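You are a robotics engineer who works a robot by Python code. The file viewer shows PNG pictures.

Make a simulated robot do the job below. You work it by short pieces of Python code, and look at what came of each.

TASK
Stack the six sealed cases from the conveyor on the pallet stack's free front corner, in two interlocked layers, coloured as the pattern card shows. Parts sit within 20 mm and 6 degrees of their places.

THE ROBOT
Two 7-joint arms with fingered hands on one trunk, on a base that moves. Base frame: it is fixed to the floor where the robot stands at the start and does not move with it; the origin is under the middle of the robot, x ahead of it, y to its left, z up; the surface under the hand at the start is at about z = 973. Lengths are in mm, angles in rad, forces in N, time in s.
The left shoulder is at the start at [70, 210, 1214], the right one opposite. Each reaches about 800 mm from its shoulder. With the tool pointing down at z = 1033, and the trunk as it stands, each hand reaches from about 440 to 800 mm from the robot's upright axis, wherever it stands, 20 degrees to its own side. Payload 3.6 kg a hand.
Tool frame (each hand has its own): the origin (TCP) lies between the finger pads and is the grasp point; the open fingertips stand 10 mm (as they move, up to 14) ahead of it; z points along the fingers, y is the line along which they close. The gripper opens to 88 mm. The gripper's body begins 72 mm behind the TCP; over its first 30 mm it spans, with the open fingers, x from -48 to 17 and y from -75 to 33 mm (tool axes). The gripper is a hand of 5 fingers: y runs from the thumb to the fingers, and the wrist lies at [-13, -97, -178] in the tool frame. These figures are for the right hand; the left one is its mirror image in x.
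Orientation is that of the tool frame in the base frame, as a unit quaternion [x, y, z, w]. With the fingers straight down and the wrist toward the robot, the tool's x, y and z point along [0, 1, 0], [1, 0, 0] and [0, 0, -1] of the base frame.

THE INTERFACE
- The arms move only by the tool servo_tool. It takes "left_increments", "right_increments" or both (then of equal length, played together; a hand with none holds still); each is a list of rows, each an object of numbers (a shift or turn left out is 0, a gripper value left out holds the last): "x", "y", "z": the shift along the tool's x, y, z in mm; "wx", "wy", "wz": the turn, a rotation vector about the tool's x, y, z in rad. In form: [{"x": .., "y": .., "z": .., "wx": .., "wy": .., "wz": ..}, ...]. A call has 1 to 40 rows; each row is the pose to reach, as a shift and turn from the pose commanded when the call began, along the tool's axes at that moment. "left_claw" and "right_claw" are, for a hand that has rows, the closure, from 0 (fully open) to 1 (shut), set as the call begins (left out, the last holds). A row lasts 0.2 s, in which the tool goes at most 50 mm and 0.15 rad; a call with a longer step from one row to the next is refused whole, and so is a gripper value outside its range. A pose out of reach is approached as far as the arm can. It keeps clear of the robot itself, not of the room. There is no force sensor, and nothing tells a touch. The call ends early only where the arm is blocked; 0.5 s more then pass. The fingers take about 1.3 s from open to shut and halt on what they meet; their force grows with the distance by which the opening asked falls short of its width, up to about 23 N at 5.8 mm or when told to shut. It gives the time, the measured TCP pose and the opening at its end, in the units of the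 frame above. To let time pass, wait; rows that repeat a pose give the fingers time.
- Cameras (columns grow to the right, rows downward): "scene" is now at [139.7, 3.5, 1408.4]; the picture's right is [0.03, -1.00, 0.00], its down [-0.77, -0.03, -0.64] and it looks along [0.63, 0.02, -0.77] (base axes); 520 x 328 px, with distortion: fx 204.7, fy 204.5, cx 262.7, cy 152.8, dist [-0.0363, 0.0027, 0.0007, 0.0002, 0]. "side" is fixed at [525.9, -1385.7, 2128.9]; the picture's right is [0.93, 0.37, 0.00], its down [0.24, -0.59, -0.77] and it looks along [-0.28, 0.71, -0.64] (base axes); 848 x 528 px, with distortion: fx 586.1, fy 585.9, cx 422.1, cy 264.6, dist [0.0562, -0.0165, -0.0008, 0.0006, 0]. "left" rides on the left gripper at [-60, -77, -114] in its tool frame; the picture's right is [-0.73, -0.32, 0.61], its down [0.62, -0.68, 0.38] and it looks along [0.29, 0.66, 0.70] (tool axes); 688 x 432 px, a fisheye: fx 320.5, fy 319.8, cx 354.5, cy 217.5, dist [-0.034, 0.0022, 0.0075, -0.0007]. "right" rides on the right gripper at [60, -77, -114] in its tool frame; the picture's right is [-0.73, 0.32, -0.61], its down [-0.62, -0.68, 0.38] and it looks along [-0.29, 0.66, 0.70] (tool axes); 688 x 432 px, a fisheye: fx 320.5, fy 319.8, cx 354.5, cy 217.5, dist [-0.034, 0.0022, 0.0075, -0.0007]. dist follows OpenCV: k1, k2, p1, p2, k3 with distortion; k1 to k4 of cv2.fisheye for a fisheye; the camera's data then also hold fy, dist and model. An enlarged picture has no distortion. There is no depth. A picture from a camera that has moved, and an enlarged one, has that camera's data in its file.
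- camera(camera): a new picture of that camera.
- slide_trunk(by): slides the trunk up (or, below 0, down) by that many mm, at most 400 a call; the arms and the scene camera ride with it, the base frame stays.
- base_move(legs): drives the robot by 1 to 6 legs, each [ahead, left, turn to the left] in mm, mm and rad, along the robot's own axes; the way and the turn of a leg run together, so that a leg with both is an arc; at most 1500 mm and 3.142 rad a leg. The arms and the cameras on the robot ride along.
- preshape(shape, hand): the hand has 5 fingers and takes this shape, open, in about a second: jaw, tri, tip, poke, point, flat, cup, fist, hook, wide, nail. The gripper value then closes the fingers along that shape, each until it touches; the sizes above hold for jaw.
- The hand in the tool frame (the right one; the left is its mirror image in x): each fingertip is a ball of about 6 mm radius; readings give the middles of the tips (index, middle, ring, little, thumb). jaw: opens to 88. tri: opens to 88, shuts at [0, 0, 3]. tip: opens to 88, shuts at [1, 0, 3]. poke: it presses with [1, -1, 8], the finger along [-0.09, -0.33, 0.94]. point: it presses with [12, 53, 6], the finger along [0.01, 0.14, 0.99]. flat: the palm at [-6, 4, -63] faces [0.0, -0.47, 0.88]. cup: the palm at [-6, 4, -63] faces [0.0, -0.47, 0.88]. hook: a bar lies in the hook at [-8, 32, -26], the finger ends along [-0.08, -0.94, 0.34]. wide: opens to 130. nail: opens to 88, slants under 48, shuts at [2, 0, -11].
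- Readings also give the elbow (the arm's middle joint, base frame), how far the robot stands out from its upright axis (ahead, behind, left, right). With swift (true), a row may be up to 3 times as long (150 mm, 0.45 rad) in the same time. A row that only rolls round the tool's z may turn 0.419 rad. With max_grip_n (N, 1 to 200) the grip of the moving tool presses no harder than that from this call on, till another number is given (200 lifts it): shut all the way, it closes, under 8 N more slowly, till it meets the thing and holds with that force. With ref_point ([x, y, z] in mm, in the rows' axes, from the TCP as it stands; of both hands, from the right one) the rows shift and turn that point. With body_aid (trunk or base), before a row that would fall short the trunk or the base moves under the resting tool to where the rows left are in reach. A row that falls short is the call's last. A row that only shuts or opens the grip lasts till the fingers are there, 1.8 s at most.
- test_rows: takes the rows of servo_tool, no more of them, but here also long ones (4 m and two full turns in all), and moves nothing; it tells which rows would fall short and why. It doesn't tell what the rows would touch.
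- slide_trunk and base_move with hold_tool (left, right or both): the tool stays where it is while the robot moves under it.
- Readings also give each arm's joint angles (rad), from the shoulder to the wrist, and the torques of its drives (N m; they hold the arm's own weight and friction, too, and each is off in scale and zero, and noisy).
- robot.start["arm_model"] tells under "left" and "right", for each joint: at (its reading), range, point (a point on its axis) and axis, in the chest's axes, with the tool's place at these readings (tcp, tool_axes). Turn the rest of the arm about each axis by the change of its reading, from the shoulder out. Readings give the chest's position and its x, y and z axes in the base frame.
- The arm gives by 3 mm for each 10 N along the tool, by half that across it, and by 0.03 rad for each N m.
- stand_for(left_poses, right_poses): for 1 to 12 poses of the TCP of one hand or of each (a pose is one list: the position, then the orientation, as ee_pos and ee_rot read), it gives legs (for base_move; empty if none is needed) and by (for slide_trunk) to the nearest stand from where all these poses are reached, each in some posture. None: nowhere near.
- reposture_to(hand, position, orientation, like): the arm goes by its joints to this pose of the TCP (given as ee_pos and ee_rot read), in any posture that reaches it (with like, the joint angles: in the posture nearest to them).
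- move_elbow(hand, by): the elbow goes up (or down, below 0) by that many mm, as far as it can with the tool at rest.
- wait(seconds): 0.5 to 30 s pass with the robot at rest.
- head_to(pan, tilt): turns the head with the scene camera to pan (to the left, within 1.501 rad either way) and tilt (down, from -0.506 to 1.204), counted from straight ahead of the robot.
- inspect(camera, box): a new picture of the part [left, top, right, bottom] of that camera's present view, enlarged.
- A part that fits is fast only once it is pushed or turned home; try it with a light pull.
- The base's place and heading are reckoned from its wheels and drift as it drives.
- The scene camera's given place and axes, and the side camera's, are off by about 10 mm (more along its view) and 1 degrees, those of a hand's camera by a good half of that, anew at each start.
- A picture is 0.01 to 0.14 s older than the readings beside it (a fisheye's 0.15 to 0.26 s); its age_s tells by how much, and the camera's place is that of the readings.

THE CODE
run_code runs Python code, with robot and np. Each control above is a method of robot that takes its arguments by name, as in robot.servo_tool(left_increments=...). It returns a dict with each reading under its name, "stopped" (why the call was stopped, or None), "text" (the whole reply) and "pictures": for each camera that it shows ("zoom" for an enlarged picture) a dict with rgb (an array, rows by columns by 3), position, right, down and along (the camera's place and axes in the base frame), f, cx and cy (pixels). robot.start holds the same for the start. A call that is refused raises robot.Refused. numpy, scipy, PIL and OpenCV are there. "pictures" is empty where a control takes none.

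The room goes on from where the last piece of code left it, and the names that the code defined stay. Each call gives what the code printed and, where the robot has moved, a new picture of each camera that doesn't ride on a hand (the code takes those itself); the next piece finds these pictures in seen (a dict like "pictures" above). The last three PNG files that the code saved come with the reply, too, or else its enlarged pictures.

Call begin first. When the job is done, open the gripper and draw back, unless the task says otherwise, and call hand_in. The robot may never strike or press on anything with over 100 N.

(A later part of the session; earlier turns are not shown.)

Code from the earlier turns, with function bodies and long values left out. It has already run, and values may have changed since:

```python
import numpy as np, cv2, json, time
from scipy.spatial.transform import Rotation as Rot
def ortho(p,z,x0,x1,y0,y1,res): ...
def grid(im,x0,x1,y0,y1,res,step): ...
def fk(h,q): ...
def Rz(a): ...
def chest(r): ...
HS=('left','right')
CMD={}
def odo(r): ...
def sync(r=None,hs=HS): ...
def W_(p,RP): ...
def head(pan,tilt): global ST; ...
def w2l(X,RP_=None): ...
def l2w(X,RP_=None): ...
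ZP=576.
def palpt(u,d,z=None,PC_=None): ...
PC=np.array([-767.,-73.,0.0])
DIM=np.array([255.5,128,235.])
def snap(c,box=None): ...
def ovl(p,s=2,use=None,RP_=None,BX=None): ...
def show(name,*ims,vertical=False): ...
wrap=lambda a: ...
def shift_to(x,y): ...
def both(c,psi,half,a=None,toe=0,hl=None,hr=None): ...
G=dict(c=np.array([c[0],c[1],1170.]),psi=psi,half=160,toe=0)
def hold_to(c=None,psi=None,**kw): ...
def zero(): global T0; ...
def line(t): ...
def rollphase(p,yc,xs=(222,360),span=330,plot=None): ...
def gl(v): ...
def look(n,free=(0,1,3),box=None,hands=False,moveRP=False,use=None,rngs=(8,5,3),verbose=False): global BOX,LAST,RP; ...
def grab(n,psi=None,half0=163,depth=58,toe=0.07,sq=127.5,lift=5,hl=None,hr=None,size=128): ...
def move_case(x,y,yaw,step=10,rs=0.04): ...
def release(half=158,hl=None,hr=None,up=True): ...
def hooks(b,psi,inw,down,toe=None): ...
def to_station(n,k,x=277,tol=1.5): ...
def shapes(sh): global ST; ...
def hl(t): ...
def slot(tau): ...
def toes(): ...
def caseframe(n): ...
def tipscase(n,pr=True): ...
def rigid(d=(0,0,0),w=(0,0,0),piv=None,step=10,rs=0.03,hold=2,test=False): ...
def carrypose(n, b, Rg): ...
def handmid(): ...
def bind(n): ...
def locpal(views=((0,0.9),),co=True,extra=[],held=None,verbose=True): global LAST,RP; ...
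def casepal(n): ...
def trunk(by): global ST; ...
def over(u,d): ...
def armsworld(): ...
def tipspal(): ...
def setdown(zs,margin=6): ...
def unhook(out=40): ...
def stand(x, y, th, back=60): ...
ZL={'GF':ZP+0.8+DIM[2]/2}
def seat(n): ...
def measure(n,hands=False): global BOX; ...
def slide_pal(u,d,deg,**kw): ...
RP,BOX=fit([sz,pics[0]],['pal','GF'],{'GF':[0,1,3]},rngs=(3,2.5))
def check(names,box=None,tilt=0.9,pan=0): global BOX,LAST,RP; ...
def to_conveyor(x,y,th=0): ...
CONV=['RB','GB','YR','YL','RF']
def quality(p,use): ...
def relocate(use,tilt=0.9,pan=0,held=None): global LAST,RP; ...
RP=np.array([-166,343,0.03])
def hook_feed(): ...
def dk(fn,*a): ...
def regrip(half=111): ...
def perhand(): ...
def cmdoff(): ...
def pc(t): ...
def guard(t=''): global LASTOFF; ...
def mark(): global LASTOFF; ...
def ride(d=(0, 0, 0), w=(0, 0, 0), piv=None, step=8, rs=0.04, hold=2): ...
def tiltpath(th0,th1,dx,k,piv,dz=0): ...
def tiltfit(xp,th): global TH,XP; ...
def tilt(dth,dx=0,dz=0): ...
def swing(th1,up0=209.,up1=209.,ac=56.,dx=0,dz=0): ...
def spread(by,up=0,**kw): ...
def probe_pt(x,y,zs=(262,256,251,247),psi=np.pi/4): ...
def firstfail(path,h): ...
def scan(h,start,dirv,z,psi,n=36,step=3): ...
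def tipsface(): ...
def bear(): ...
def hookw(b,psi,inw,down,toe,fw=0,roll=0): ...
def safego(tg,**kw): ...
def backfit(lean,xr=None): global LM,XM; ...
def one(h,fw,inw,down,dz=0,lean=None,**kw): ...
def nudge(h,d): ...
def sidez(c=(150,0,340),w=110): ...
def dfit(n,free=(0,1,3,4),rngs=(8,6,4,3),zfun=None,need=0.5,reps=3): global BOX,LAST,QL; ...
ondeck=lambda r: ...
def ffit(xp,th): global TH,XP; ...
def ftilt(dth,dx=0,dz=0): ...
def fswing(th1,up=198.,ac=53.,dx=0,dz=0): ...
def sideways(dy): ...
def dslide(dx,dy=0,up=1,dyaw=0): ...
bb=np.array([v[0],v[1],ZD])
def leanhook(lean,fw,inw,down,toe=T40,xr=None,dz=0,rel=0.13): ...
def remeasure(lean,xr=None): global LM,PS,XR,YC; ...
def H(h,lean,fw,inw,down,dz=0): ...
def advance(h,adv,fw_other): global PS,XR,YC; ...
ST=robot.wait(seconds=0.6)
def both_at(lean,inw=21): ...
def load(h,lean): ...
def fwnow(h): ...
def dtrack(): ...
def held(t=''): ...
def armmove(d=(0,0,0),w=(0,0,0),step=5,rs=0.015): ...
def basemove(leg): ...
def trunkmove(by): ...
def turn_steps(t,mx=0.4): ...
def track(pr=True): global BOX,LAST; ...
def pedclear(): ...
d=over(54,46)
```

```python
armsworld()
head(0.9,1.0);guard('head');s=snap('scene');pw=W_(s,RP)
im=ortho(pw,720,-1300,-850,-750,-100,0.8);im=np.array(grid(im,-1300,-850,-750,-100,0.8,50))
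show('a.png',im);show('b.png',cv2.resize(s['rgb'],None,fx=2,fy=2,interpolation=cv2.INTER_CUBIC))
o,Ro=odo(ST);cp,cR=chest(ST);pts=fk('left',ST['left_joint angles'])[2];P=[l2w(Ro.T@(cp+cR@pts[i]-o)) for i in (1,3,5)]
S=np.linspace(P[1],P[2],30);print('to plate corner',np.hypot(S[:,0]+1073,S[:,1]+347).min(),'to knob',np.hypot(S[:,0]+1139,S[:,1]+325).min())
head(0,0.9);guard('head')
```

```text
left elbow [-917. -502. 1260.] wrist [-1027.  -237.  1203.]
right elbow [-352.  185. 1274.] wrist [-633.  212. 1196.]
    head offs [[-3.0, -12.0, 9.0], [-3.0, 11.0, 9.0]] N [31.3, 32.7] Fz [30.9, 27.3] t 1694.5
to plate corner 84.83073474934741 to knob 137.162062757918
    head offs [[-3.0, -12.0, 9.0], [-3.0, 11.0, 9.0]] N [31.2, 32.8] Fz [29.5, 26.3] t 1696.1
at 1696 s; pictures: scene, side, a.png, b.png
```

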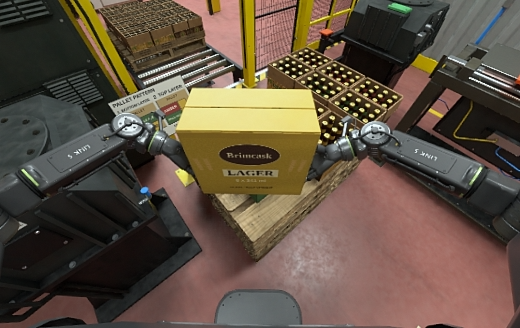

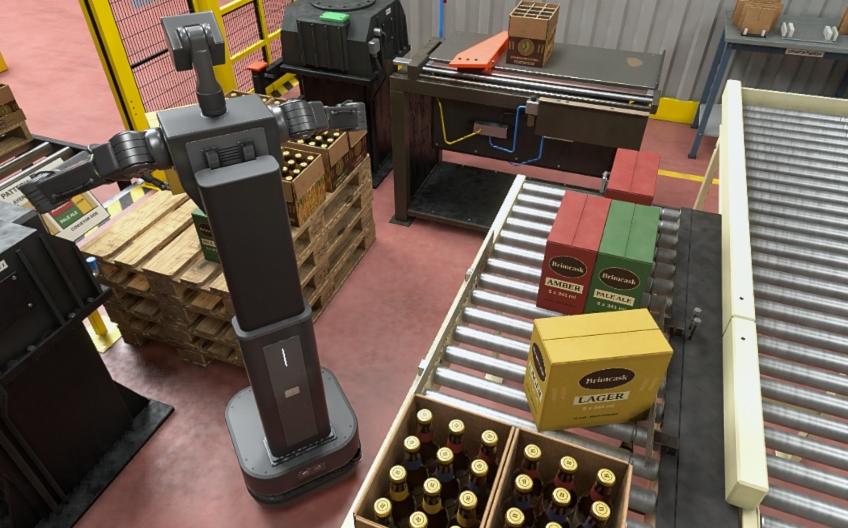

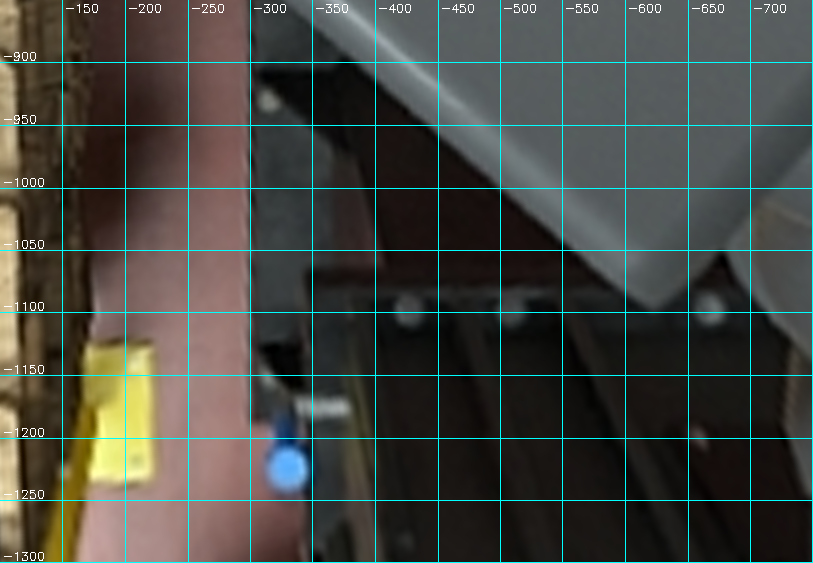

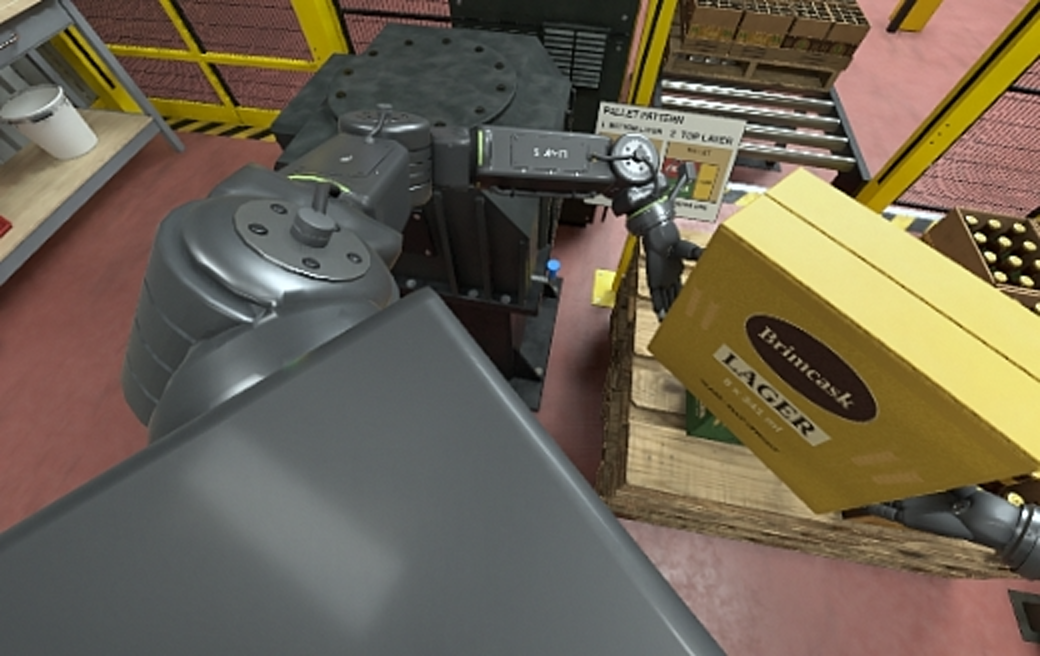

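```python
armmove(w=[0,0,0.11],rs=0.012);d=over(60,40);print(d);armmove([d[0],d[1],0],step=4)
assert pedclear()>80
trunkmove(-200);trunkmove(-200);track();pedclear()
pics=locpal(views=((0.7,.9),(-.4,.8),(0,.9)),held='YL',extra=['GF']);guard('head');held()
print(casepal('YL'),over(60,40));tipspal();armsworld()
```

```text
arms [[-1.0, -10.0, 9.0], [-5.0, 11.0, 10.0]]
[-0.807 -6.87   0.   ]
   arms [[-1.0, -12.0, 9.0], [-4.0, 10.0, 10.0]]
left arm axis to pedestal (plan) 82 mm
trunk None -200 1188.0
    trunk offs [[-2.0, -11.0, 8.0], [-3.0, 11.0, 8.0]] N [32.5, 30.7] Fz [29.9, 25.1] t 1703.6
trunk None -200 987.0
    trunk offs [[-1.0, -10.0, 8.0], [-3.0, 10.0, 9.0]] N [33.3, 29.6] Fz [27.8, 26.4] t 1706.8
case bottom [452.   15.1 664.8] yaw 0.113 lean 0.028 tilt 0.008 rel [-9.3 -3.5  5.7] [-0.008 -0.132  0.022] quality [0.98, 0.93, 0.69, 0.59]
l in [14. 15. 12. -3. -5.] down [   7.    7.    4.   -5. -133.] fw [ 25.  11.  -3. -15.  40.] toe 35.6 x [ 0.99  -0.007 -0.139]
r in [21. 23. 19. -1. -3.] down [   9.    7.    7.    2. -130.] fw [ 21.   5.  -8. -22.  32.] toe 37.5 x [ 0.992  0.007 -0.125]
left arm axis to pedestal (plan) 83 mm
fit n=395 med=0.25 inl=0.88 RP [-448.184 -307.219    2.433] {}
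    head offs [[0.0, -11.0, 9.0], [-3.0, 11.0, 9.0]] N [33.2, 31.5] Fz [30.5, 26.8] t 1711.2
[ 56.4  38.1 664.8 -34.7   1.7   0.3] [ 3.787 -1.439  0.   ]
left [[-23.0, 123.0], [-31.0, 110.0], [-41.0, 101.0], [-61.0, 100.0]]
right [[155.0, -7.0], [146.0, -18.0], [141.0, -30.0], [149.0, -54.0]]
left elbow [-905. -526.  866.] wrist [-995. -255.  802.]
right elbow [-375.  187.  871.] wrist [-653.  235.  796.]
at 1711 s; pictures: scene, side, 2421_zoom.png
```

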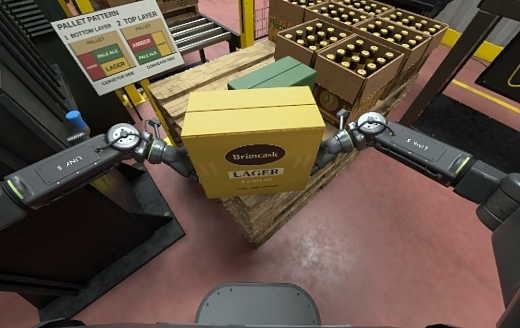

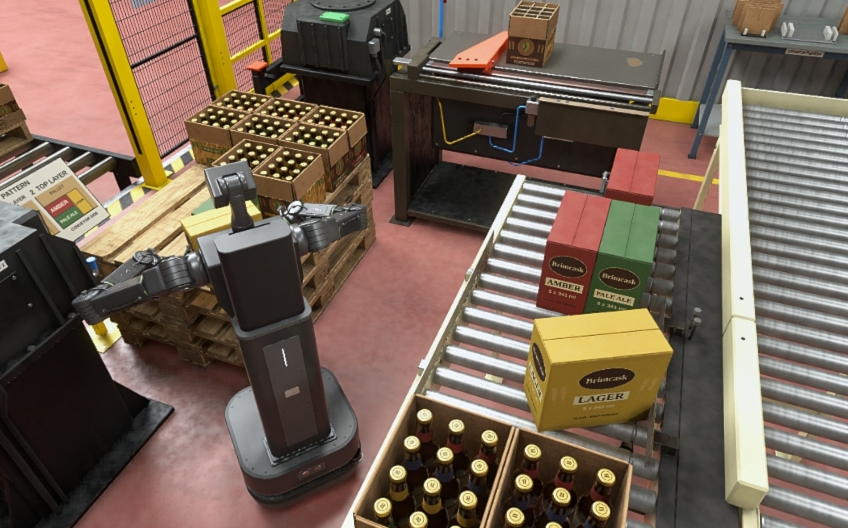

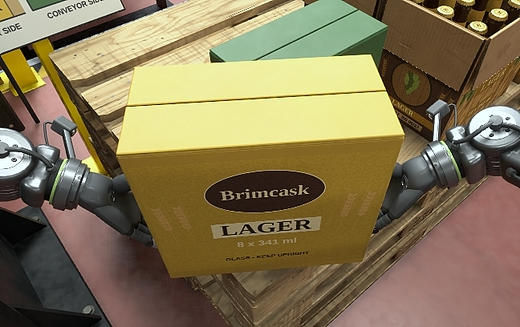

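```python
d=over(55,35);armmove([d[0],d[1],0],w=Rz(G['psi'])@[0,-0.024,0],step=3,rs=0.008)
trunkmove(-50);track();print(casepal('YL'));tipspal()
setdown(ZP+0.8);pc('down');track();print(casepal('YL'))
```

```text
arms [[-0.0, -11.0, 9.0], [-4.0, 12.0, 9.0]]
trunk None -50 937.2
    trunk offs [[-1.0, -11.0, 8.0], [-2.0, 11.0, 8.0]] N [32.7, 30.4] Fz [29.4, 25.3] t 1714.2
case bottom [449.6  14.  614.1] yaw 0.114 lean -0.000 tilt 0.004 rel [-8.8 -4.   5.1] [-0.007 -0.135  0.033] quality [1.0, 0.83, 0.86, 0.41]
l in [13. 14. 11. -4. -7.] down [   8.    7.    5.   -5. -132.] fw [ 26.  11.  -2. -14.  40.] toe 35.3 x [ 0.99  -0.011 -0.139]
r in [21. 22. 20. -1. -3.] down [   7.    6.    6.    1. -131.] fw [ 18.   4. -10. -24.  32.] toe 37.6 x [ 0.991  0.004 -0.131]
[ 55.6  35.5 614.1 -34.6   0.    0.3]
left [[-24.0, 122.0], [-31.0, 109.0], [-42.0, 100.0], [-61.0, 99.0]]
right [[154.0, -10.0], [144.0, -21.0], [139.0, -34.0], [148.0, -57.0]]
   near N [28.9, 27.6] Fz [29.5, 25.6] give [ 0.2 11.2 -8.9] t 1716.5
   lower N [30.2, 28.9] Fz [29.0, 25.3] give [ 0.8 10.9 -8.8] t 1717.5
   lower N [31.1, 28.8] Fz [27.0, 24.4] give [ 0.5 10.3 -8.6] t 1718.5
   lower N [30.2, 29.0] Fz [19.8, 20.4] give [ 0.9 11.2 -6.6] t 1719.5
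   lower N [32.2, 30.5] Fz [10.8, 18.8] give [ 0.8 11.9 -4.3] t 1720.5
   lower N [33.6, 32.5] Fz [3.2, 8.2] give [ 1.1 11.4 -2.7] t 1721.2
    down l real [ -0.8 -10.9   1.9] mine [ -0.5 -10.8   2. ] | r real [-3.2 12.   4.2] mine [-2.9 12.4  3.9] N [33.6, 32.5] t 1721.2
case bottom [450.3  13.4 574.3] yaw 0.110 lean -0.001 tilt -0.004 rel [-8.5 -3.8  7.3] [-0.006 -0.136  0.023] quality [0.96, 0.8, 0.68, 0.36]
l in [14. 14. 11. -5. -6.] down [   7.    9.    5.   -4. -131.] fw [ 25.  10.  -3. -16.  40.] toe 35.3 x [ 0.99 -0.01 -0.14]
r in [21. 22. 18.  1. -5.] down [   8.    8.    6.    2. -130.] fw [ 19.   4.  -9. -23.  33.] toe 37.2 x [ 0.991  0.004 -0.13 ]
[ 56.5  35.7 574.3 -34.9  -0.1  -0.2]
at 1721 s; pictures: scene, side, 2441_zoom.png, 2458_zoom.png
```

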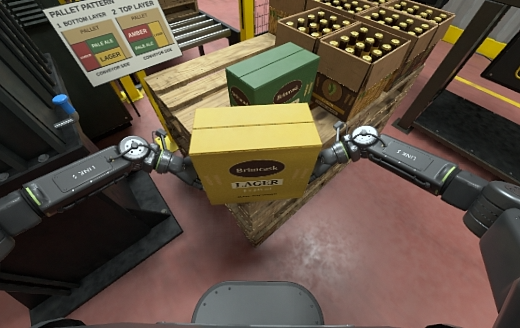

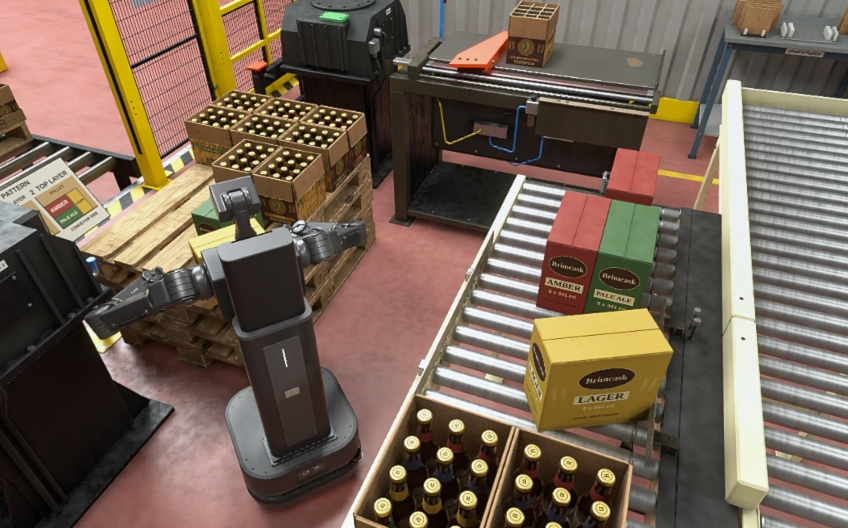

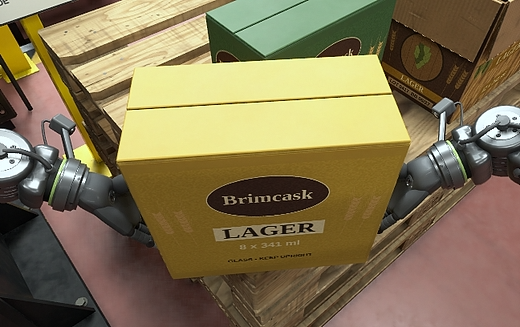

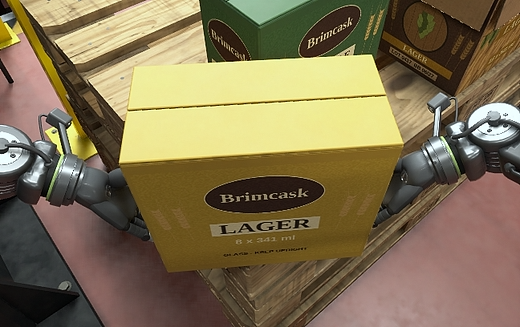

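```python
def after_set(n,top=None):
    G['n']=n;t=tipscase(n,pr=False)
    assert all((DIM[0]/2-np.abs(t[h][:,1])).max()<-7 for h in HS),'fingers not clear'
    trunk(200);sync();rigid([0,0,75],step=20);sync()
    seat(n);c,ps=gl(BOX[n]);top=BOX[n][2]+DIM[2]/2
    safego(both([c[0],c[1],top+135],ps,205,toe=.15),step=25,rs=0.08);shapes('flat')
unhook(43);pedclear()
ZL['YL']=ZP+0.8+DIM[2]/2
after_set('YL');measure('YL');armsworld();print(ST['chest position'])
```

```text
loose N [9.0, 9.0] Fz [4.6, 11.0] give [-0.6  0.8 -1. ] t 1722.8
   out N [2.5, 3.2] Fz [3.2, 2.3] give [0. 0. 0.] t 1725.0
l in [-20. -19. -22. -41. -44.] down [  10.    9.    7.    1. -128.] fw [ 22.   7.  -6. -21.  38.] toe 37.4 x [ 0.988 -0.002 -0.152]
r in [-11.  -9. -12. -30. -35.] down [   8.    6.    4.   -1. -129.] fw [ 18.   3. -10. -24.  33.] toe 38.4 x [ 0.989  0.005 -0.145]
left arm axis to pedestal (plan) 63 mm
trunk None 200 1136.2
   -> YL [ 55.7  34.1 -35. ] lean if free 0.1 deg
left elbow [-904. -565. 1077.] wrist [-928. -273. 1078.]
right elbow [-321.  199. 1095.] wrist [-613.  189. 1080.]
[-470.8, -310.1, 1136.7]
at 1735 s; pictures: scene, side, 2475_zoom.png
```

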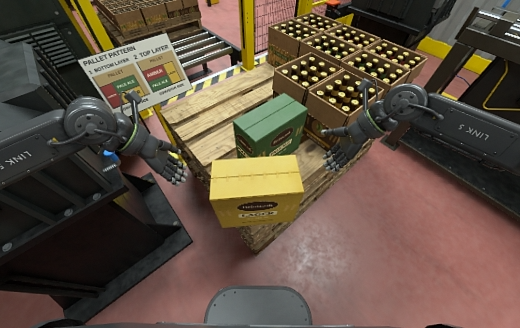

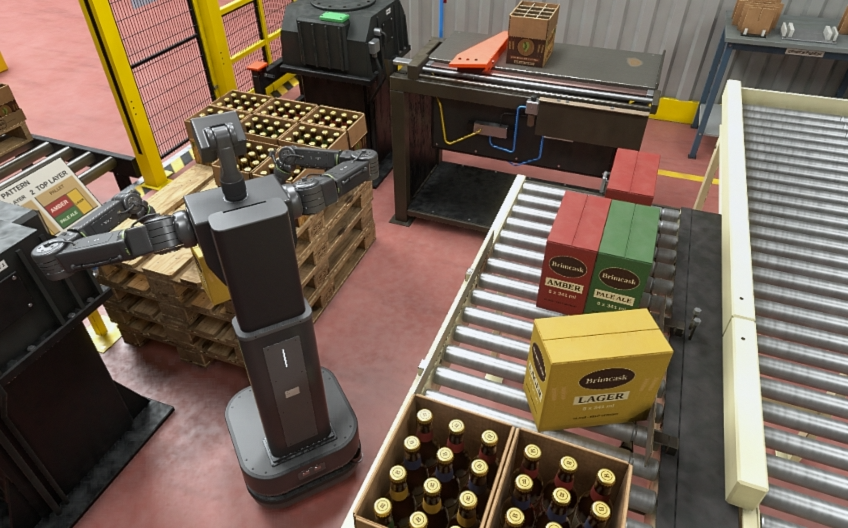

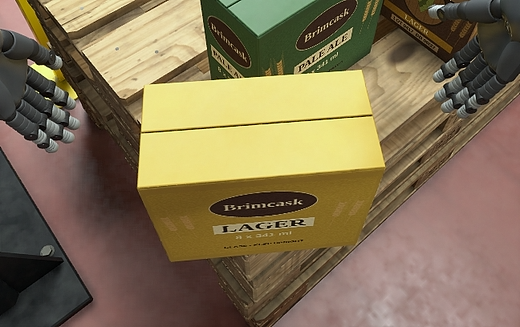

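```python
trunk(-55);sync();measure('YL')
ok=grab('YL',sq=125,lift=6,depth=58)
if ok: ok=slide_pal(80,52,-17)
if ok: ok=slide_pal(112,62,1)
armsworld();show('a.png',ovl(LAST[1],2,use=['YL','GF','pal']))
```

```text
trunk None -55 1079.4
   -> YL [ 55.6  33.9 -35. ] lean if free 0.0 deg
   grab N [26.6, 25.1] Fz [16.8, 12.6] give [ 0.2 11.3 -5.3] t 1745.2
   moved N [32.4, 24.4] Fz [8.2, 10.8] give [-0.7 11.7 -4.1] t 1747.8
   -> YL [ 79.4  50.7 -18.6] lean if free 0.0 deg
   moved N [35.7, 16.2] Fz [5.1, 8.9] give [-0.9 12.1 -2.4] t 1750.6
   -> YL [109.4  61.8   0.4] lean if free 0.0 deg
left elbow [-888. -438.  899.] wrist [-789. -162.  900.]
right elbow [-546.  131.  991.] wrist [-808.  225.  901.]
at 1751 s; pictures: scene, side, a.png
```

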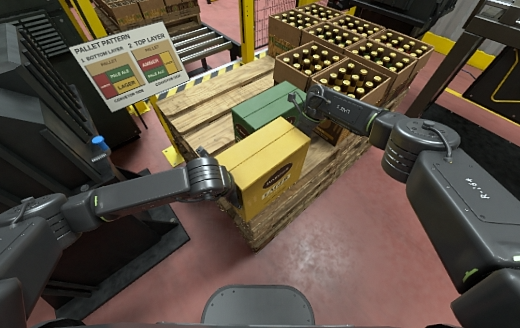

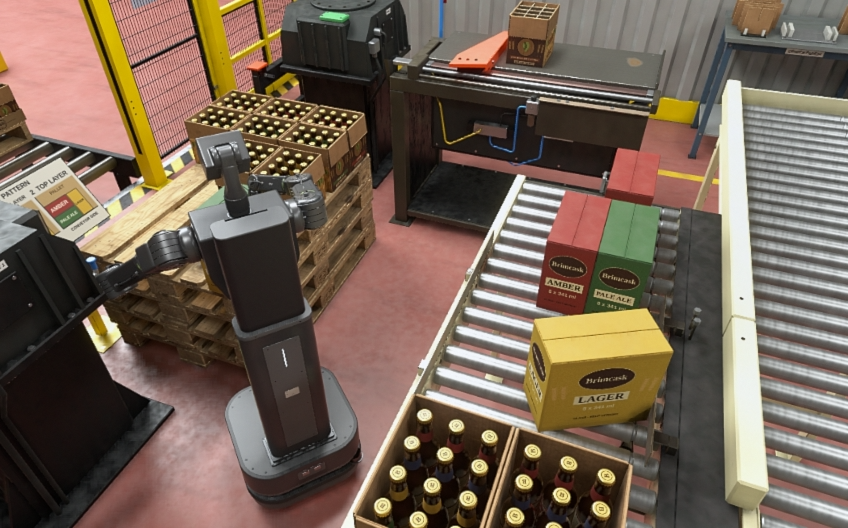

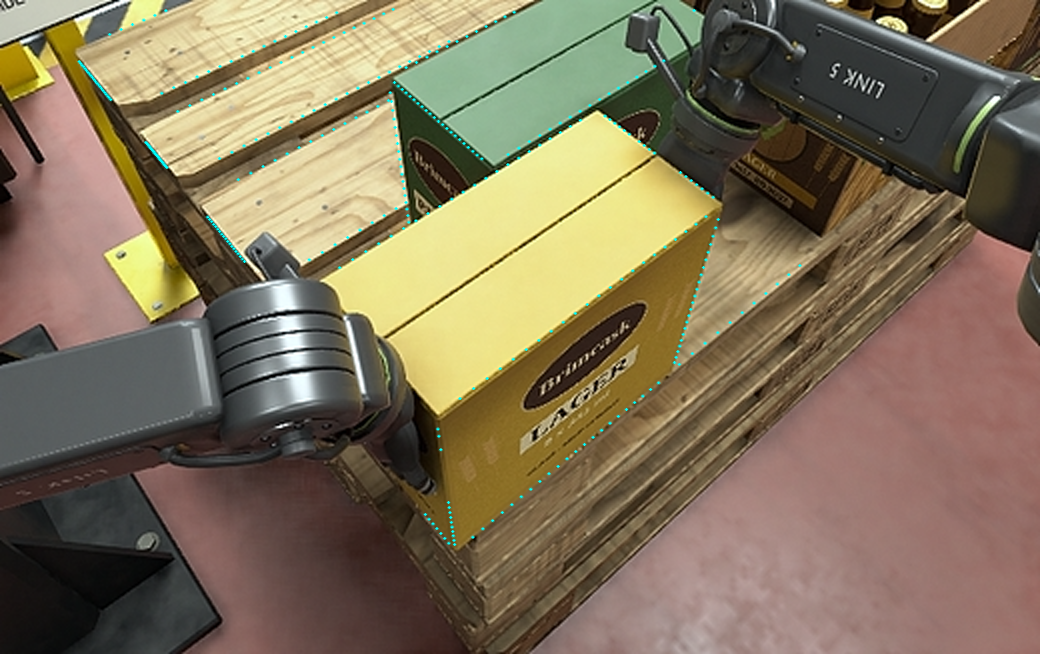

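```python
release();rigid([0,0,15]);sync()
stand(-450,100,np.pi+0.011)
relocate(['pal','GF','YL']);check(['GF','YL'])
ok=grab('YL',sq=125,lift=6,depth=46)
if ok: ok=slide_pal(190,63,0.3)
show('b.png',ovl(LAST[1],2,use=['YL','GF','pal']))
```

```text
drive None odo step [-57.9   2.2] -0.003 RP [-405.69  -346.565    2.43 ]
drive None odo step [ 2.5 -0.4] 0.742 RP [-407.3   -344.674   -3.111]
drive None odo step [  27.6 -438.7] -0.002 RP [-448.487   93.01    -3.113]
located [-443.04    98.809   -3.128] was [-448.487   93.01    -3.113] quality 0.94
GF [261.6 198.3  -0. ]
YL [108.9  64.6   0.5]
   grab N [29.7, 24.0] Fz [18.8, 14.2] give [ 1.9 11.1 -4.1] t 1778.1
   moved N [36.4, 23.7] Fz [15.7, 3.9] give [ 2.3 11.8 -4.2] t 1780.9
   -> YL [187.7  63.8   0.5] lean if free 0.0 deg
at 1781 s; pictures: scene, side, a.png, b.png
```

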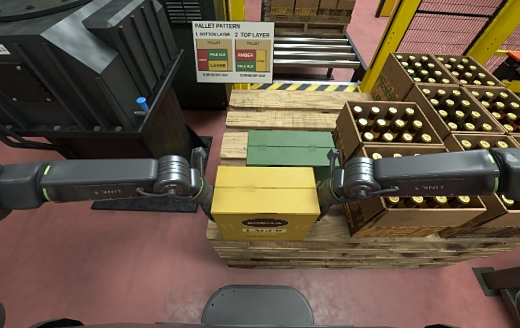

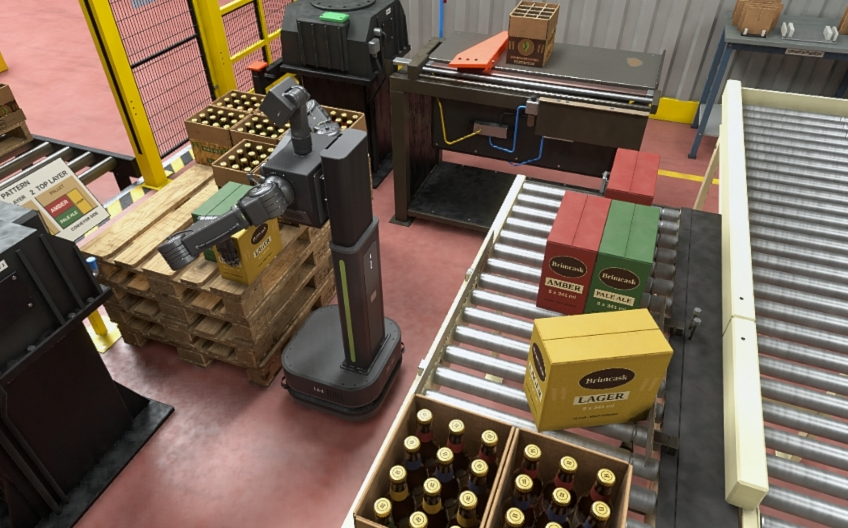

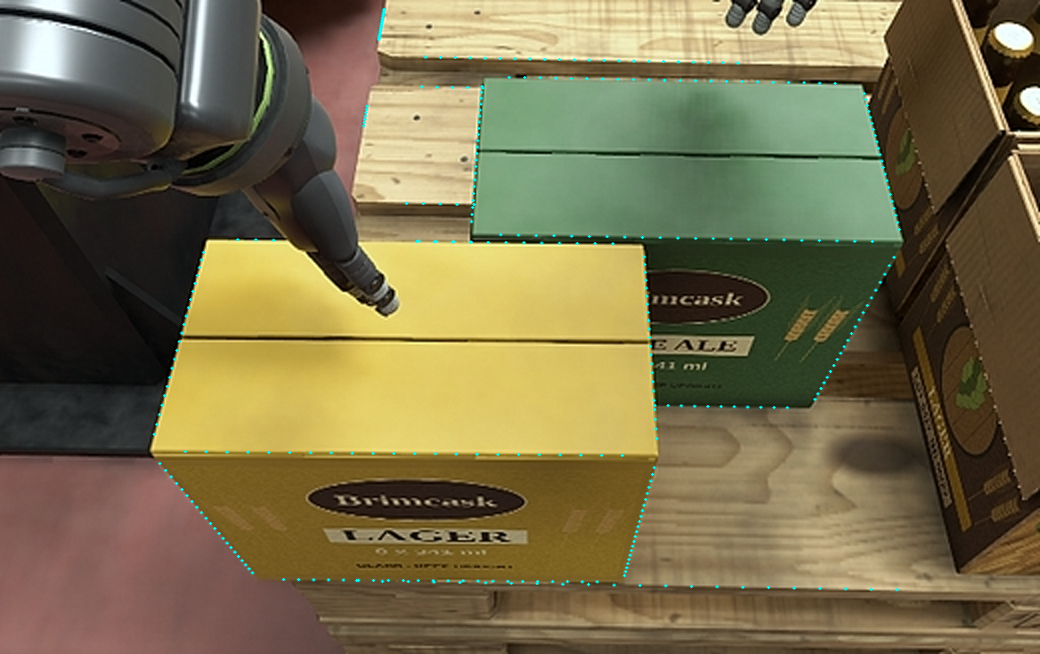

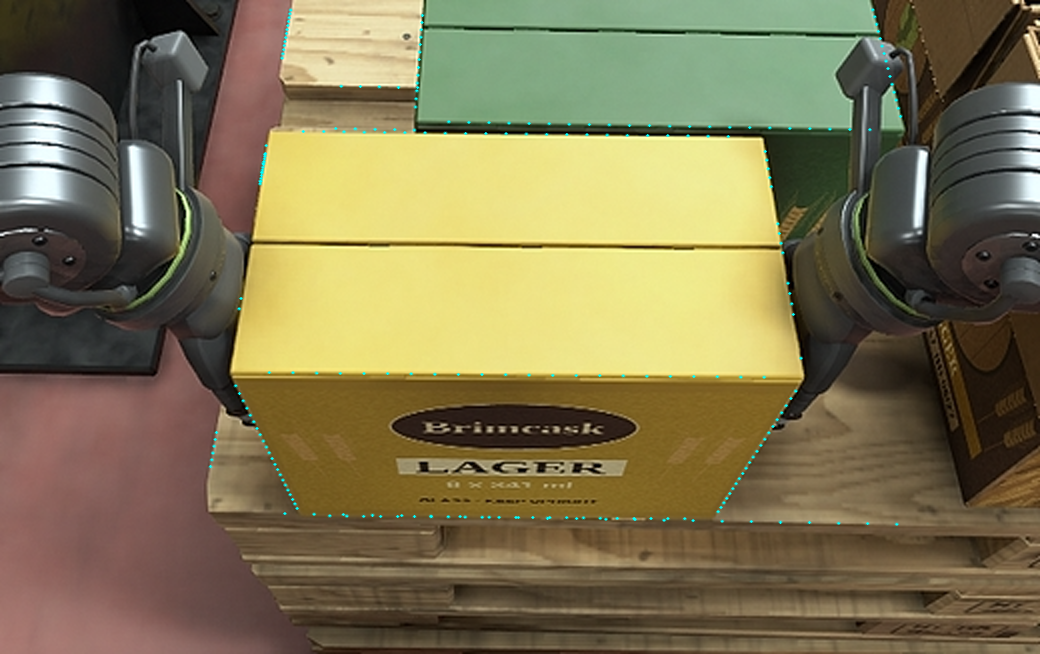

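```python
G['half']=126;hold_to()
ok=slide_pal(258,65,0.0)
if ok:
    release(hl=146,hr=145,up=False)
    safego({'right':(CMD['right'][0]+[0,0,175],CMD['right'][1])},step=20)
    u0=casepal('YL')[0];measure('YL');u0=casepal('YL')[0];zero()
    p,R=CMD['left'];dirv=Rz(G['psi'])@[0,-1,0]
    safego({'left':(p+dirv*(275-u0+5+9),R)},step=4);line('push');measure('YL')
show('b.png',ovl(LAST[1],2,use=['YL','GF','pal']))
```

```text
moved N [36.2, 18.4] Fz [12.0, -0.2] give [ 0.9 10.8 -3.3] t 1784.5
   -> YL [257.3  64.1  -0. ] lean if free 0.1 deg
   -> YL [257.7  64.2   0.1] lean if free 0.0 deg
   push N [16.5, -0.6] Fz [3.5, 0.2] give [ 1.9  2.9 -1.7] t 1794.6
   -> YL [275.8  64.6  -0.3] lean if free 0.1 deg
at 1795 s; pictures: scene, side, b.png
```

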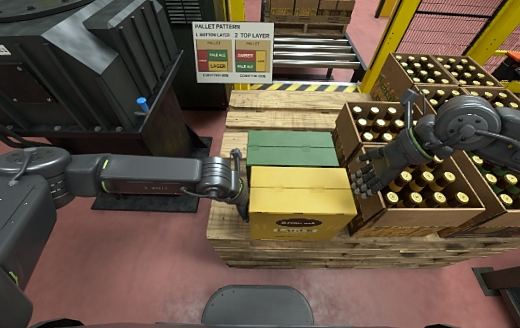

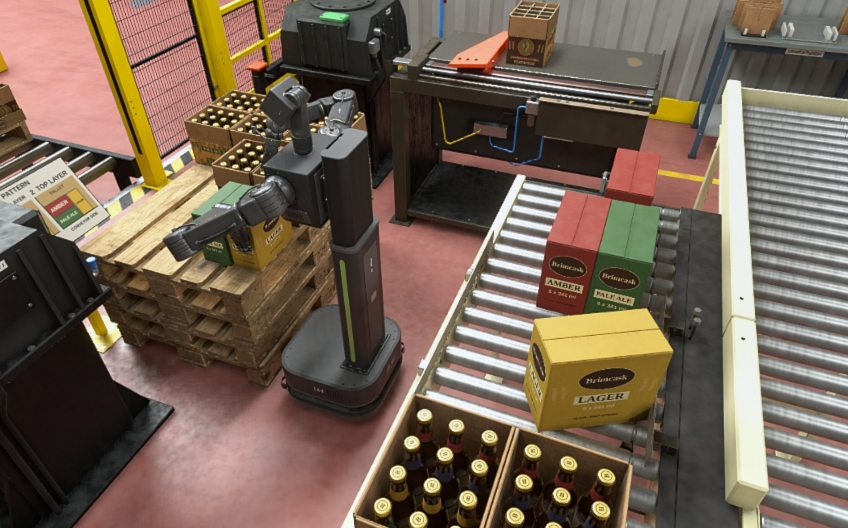

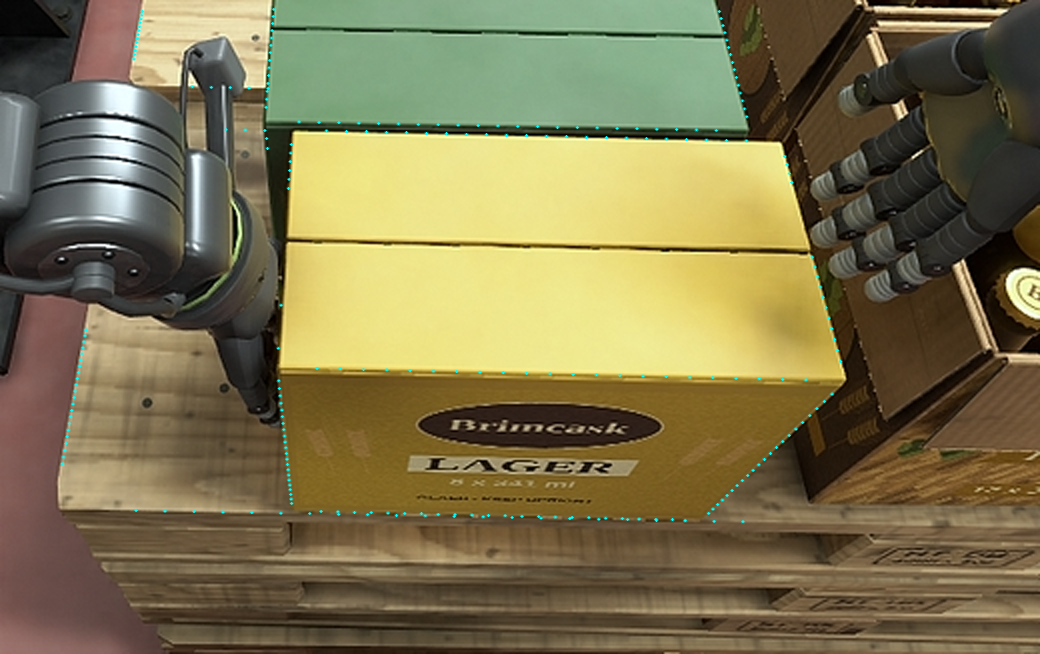

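```python
p,R=CMD['left'];safego({'left':(p+Rz(G['psi'])@[0,35,0],R)},step=8);safego({'left':(CMD['left'][0]+[0,0,175],R)},step=22);sync()
safego(both([400,-20,1010],0,200,a=1.4,toe=0.05),step=22,rs=0.08);sync()
check(['GF','YL'])
to_conveyor(-200,0);relocate(CONV)
shift_to(-75,-10);sync();s=relocate(CONV)
print(look('RF'),look('GB'))
show('b.png',ovl(s,2,use=CONV))
```

```text
GF [261.9 192.4   0.5]
YL [277.2  64.4  -0.3]
trunk None 301.0 1399.3
drive None odo step [-134.8  100.2] -0.005 RP [-308.49    -0.223   -3.133]
drive None odo step [ 5.3 -1.8] 3.133 RP [-313.756    1.554    0.   ]
drive None odo step [116.2   1.3] 0.003 RP [-197.524    2.856    0.003]
located [-196.252   -1.864   -0.05 ] was [-197.524    2.856    0.003] quality 0.85
drive None odo step [123.7  -5.1] 0.0 RP [-73.009 -13.14   -0.05 ]
located [-72.296 -13.921  -0.048] was [-73.009 -13.14   -0.05 ] quality 0.81
[ 436.503  -29.27  1097.8      1.58     0.       0.   ] [ 564.675  -28.862 1097.779    1.576    0.       0.   ]
at 1826 s; pictures: scene, side, a.png, b.png
```

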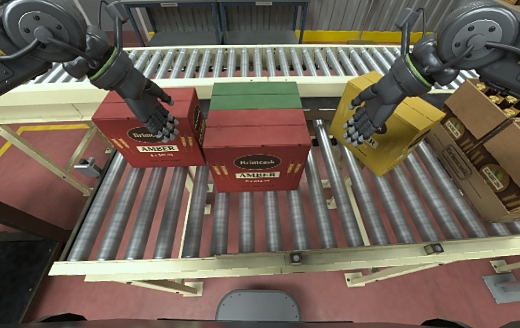

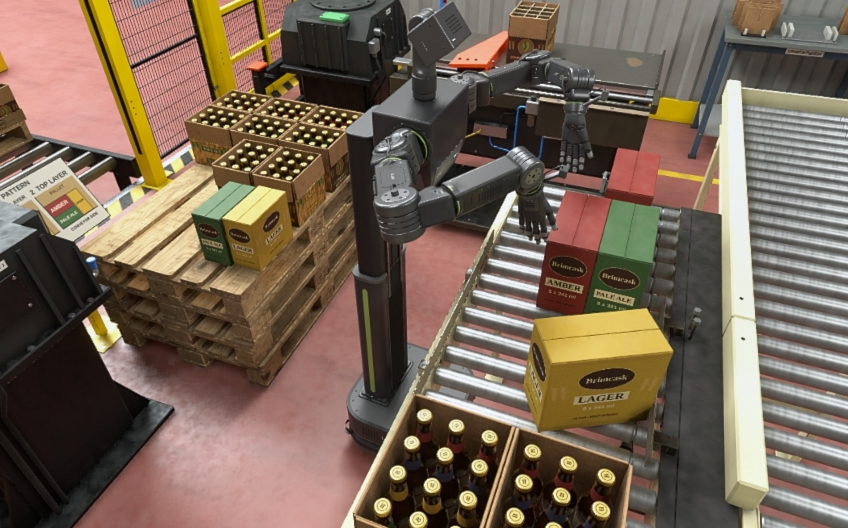

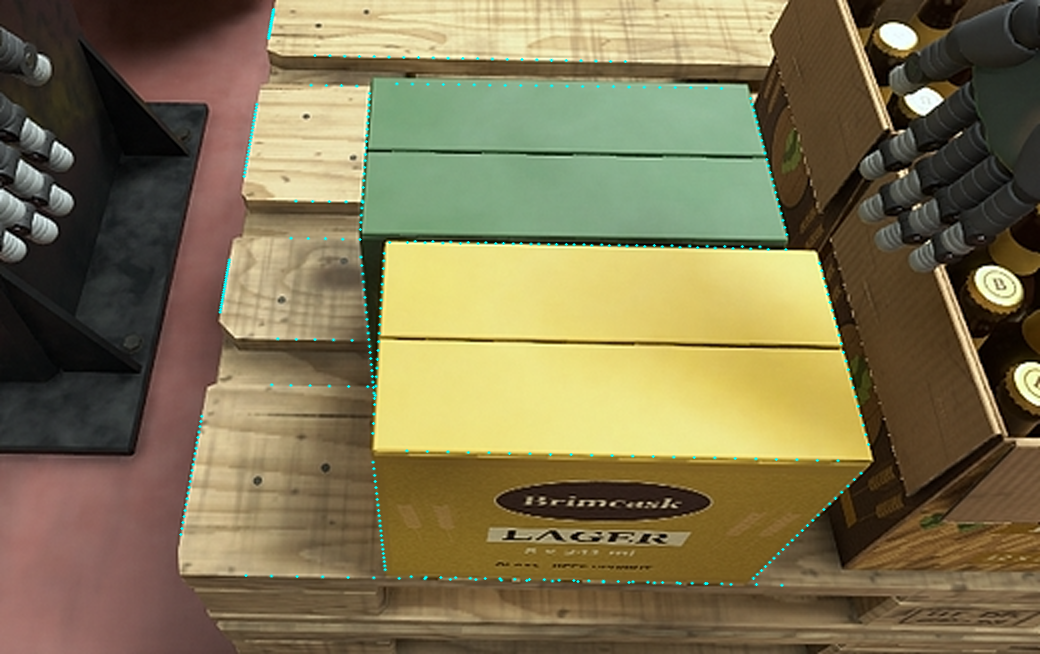

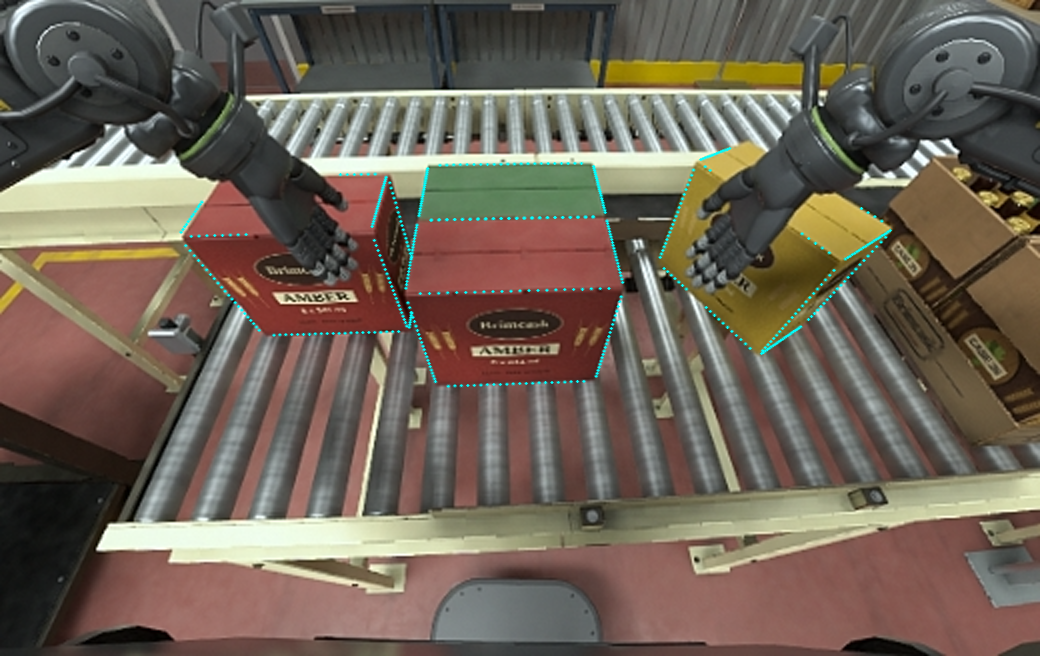

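```python
def setpal(n,u,d,deg):
    BOX[n]=np.r_[palpt(u,d)[:2],ZL[n],PC[2]+np.pi/2+np.radians(deg),0,0]
setpal('GF',261.8,198.1,0.1)
OFF=-18
ok=grab('RF',sq=126,hl=151)
if ok: ok=move_case(360,-20,1.575);print(look('RF'))
if ok: ok=to_station('RF',6)
if ok: release()
OFF=-10
print(ok,look('RF'),rollphase(LAST[0],0));show('a.png',ovl(LAST[1],2,use=['RF']))
```

```text
grab N [27.3, 21.2] Fz [11.1, 11.1] give [ 0.7 10.5 -5.2] t 1835.8
   moved N [29.0, 28.4] Fz [5.7, 4.1] give [ 3.5 11.2 -2.1] t 1838.4
[ 367.162  -21.949 1097.8      1.581    0.       0.   ]
   moved N [28.9, 33.3] Fz [-4.7, -5.2] give [ 4.1 10.4 -2.1] t 1841.4
[ 275.237    7.757 1097.8      1.563    0.       0.   ]
   moved N [29.5, 31.5] Fz [-2.2, -4.3] give [ 2.9 10.2 -1.2] t 1842.6
[ 275.392    7.818 1097.8      1.56     0.       0.   ]
   moved N [29.0, 32.6] Fz [-0.3, -5.6] give [-1.  10.4 -1.5] t 1843.8
[ 275.639    7.435 1097.8      1.578    0.       0.   ]
True [ 275.487    7.588 1097.8      1.576    0.       0.   ] [(284, 0.1, 29), (205, 1.6, 24), (-191, 0.4, 26), (-271, 1.2, 27)]
at 1848 s; pictures: scene, side, a.png
```

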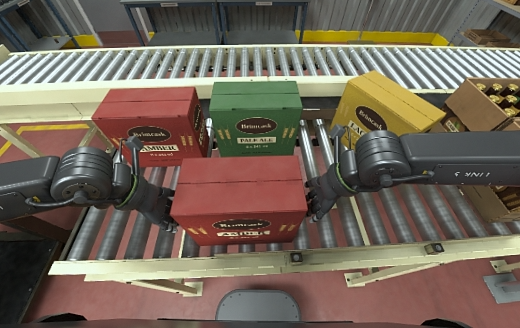

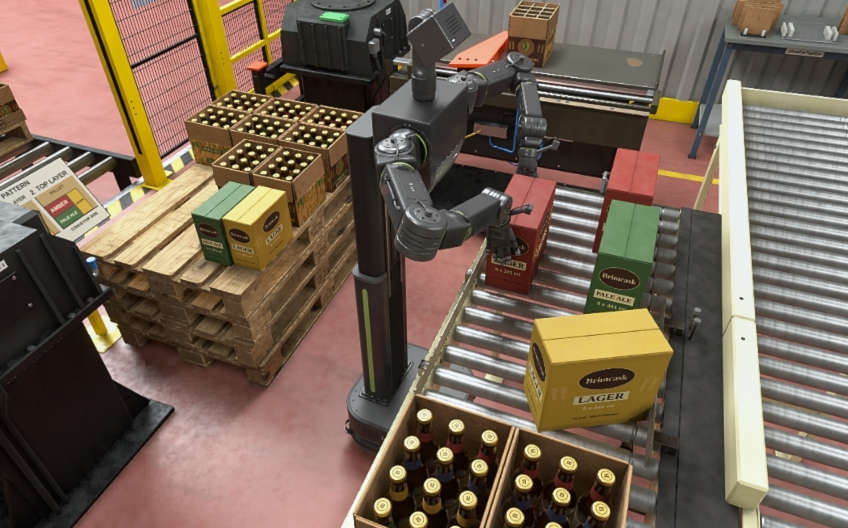

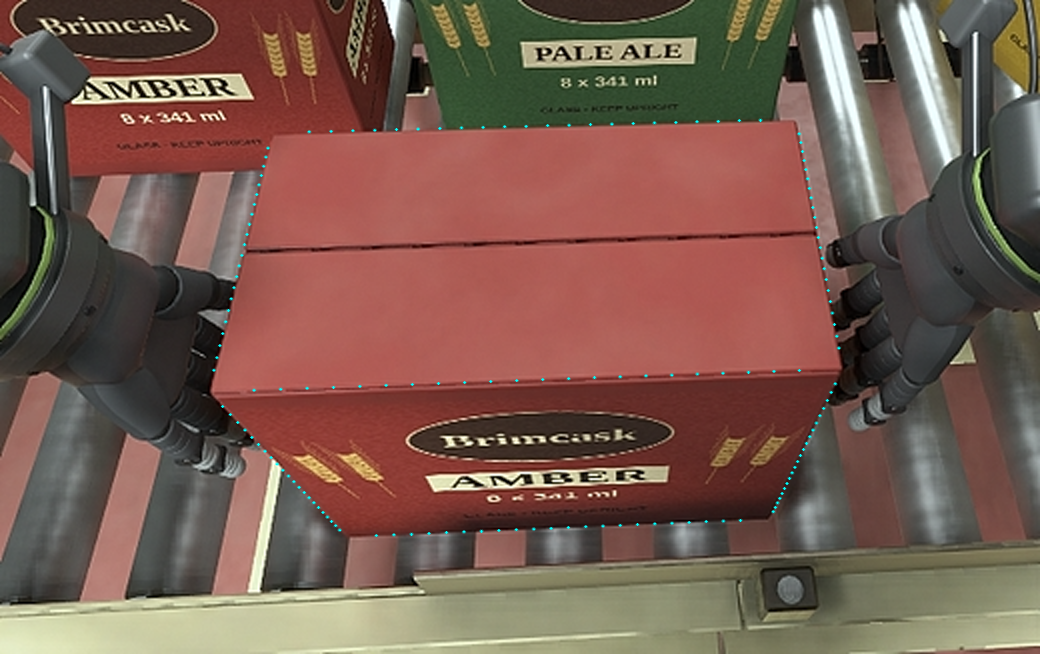

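```python
stand(-160,7,0,back=0);s=relocate(CONV)
print(look('RF'),rollphase(LAST[0],0))
def hook_prep(n,fw=-6):
    global bb
    c,ps=gl(BOX[n]);bb=np.array([c[0],c[1],981.])+Rz(ps)@[fw,0,0];G['psi']=ps;G['n']=n
    safego(both([c[0]-10,c[1],1345],ps,215,toe=.2),step=25,rs=0.08);shapes('cup')
    safego(hooks(bb,ps,-32,-270),step=25,rs=0.08)
    safego(hooks(bb,ps,-30,-120),step=20,rs=0.08)
    safego(hooks(bb,ps,*slot(-35)),step=15)
    safego(hooks(bb,ps,*slot(-18)),step=8,hold=2)
    zero();hl('start')
hook_prep('RF');ok=hook_feed();print(ok)
show('a.png',snap('left')['rgb'],snap('right')['rgb'])
```

```text
drive None odo step [ 1.9 -3. ] 0.049 RP [-70.558 -17.003   0.001]
drive None odo step [-92.3  26.4] 0.002 RP [-162.874    9.34     0.003]
located [-162.92     8.349    0.003] was [-162.874    9.34     0.003] quality 0.61
[ 267.667   17.088 1097.8      1.434    0.       0.   ] [(284, 0.8, 27)]
start N [-0.0, 0.0] Fz [0.0, 0.0] give [-1.4 -1.7  0.5] 
      l in [-23. -18. -19. -35. -34.] down [-18.  -9. -20. -36. -66.] fw [-1. 52.] | r in [-21. -16. -22. -31. -32.] down [-15.  -7. -13. -33. -63.] fw [-2. 52.]
tau -8 N [0.2, -0.0] Fz [0.1, 1.8] give [-0.3 -1.1  0.7] 
      l in [-18. -10. -14. -30. -28.] down [-10.  -5. -13. -29. -58.] fw [-2. 52.] | r in [-14. -10. -16. -24. -26.] down [ -7.   1.  -5. -25. -56.] fw [ 0. 53.]
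tau 0 N [3.4, 1.1] Fz [-12.8, 0.2] give [-1.8 -0.8  1.1] 
      l in [-14.  -6. -11. -26. -24.] down [ -6.  -1.  -8. -25. -54.] fw [-3. 51.] | r in [ -9.  -4. -10. -19. -20.] down [ -1.   7.   1. -19. -49.] fw [-1. 52.]
tau 7 N [7.0, 1.5] Fz [-31.1, -0.0] give [-0.9 -0.3  3.6] 
      l in [-12.  -5.  -9. -23. -21.] down [ -5.   0.  -7. -25. -53.] fw [-2. 52.] | r in [ -6.  -0.  -6. -15. -16.] down [  4.  12.   6. -14. -44.] fw [-1. 52.]
HALT
False
at 1875 s; pictures: scene, side, a.png
```

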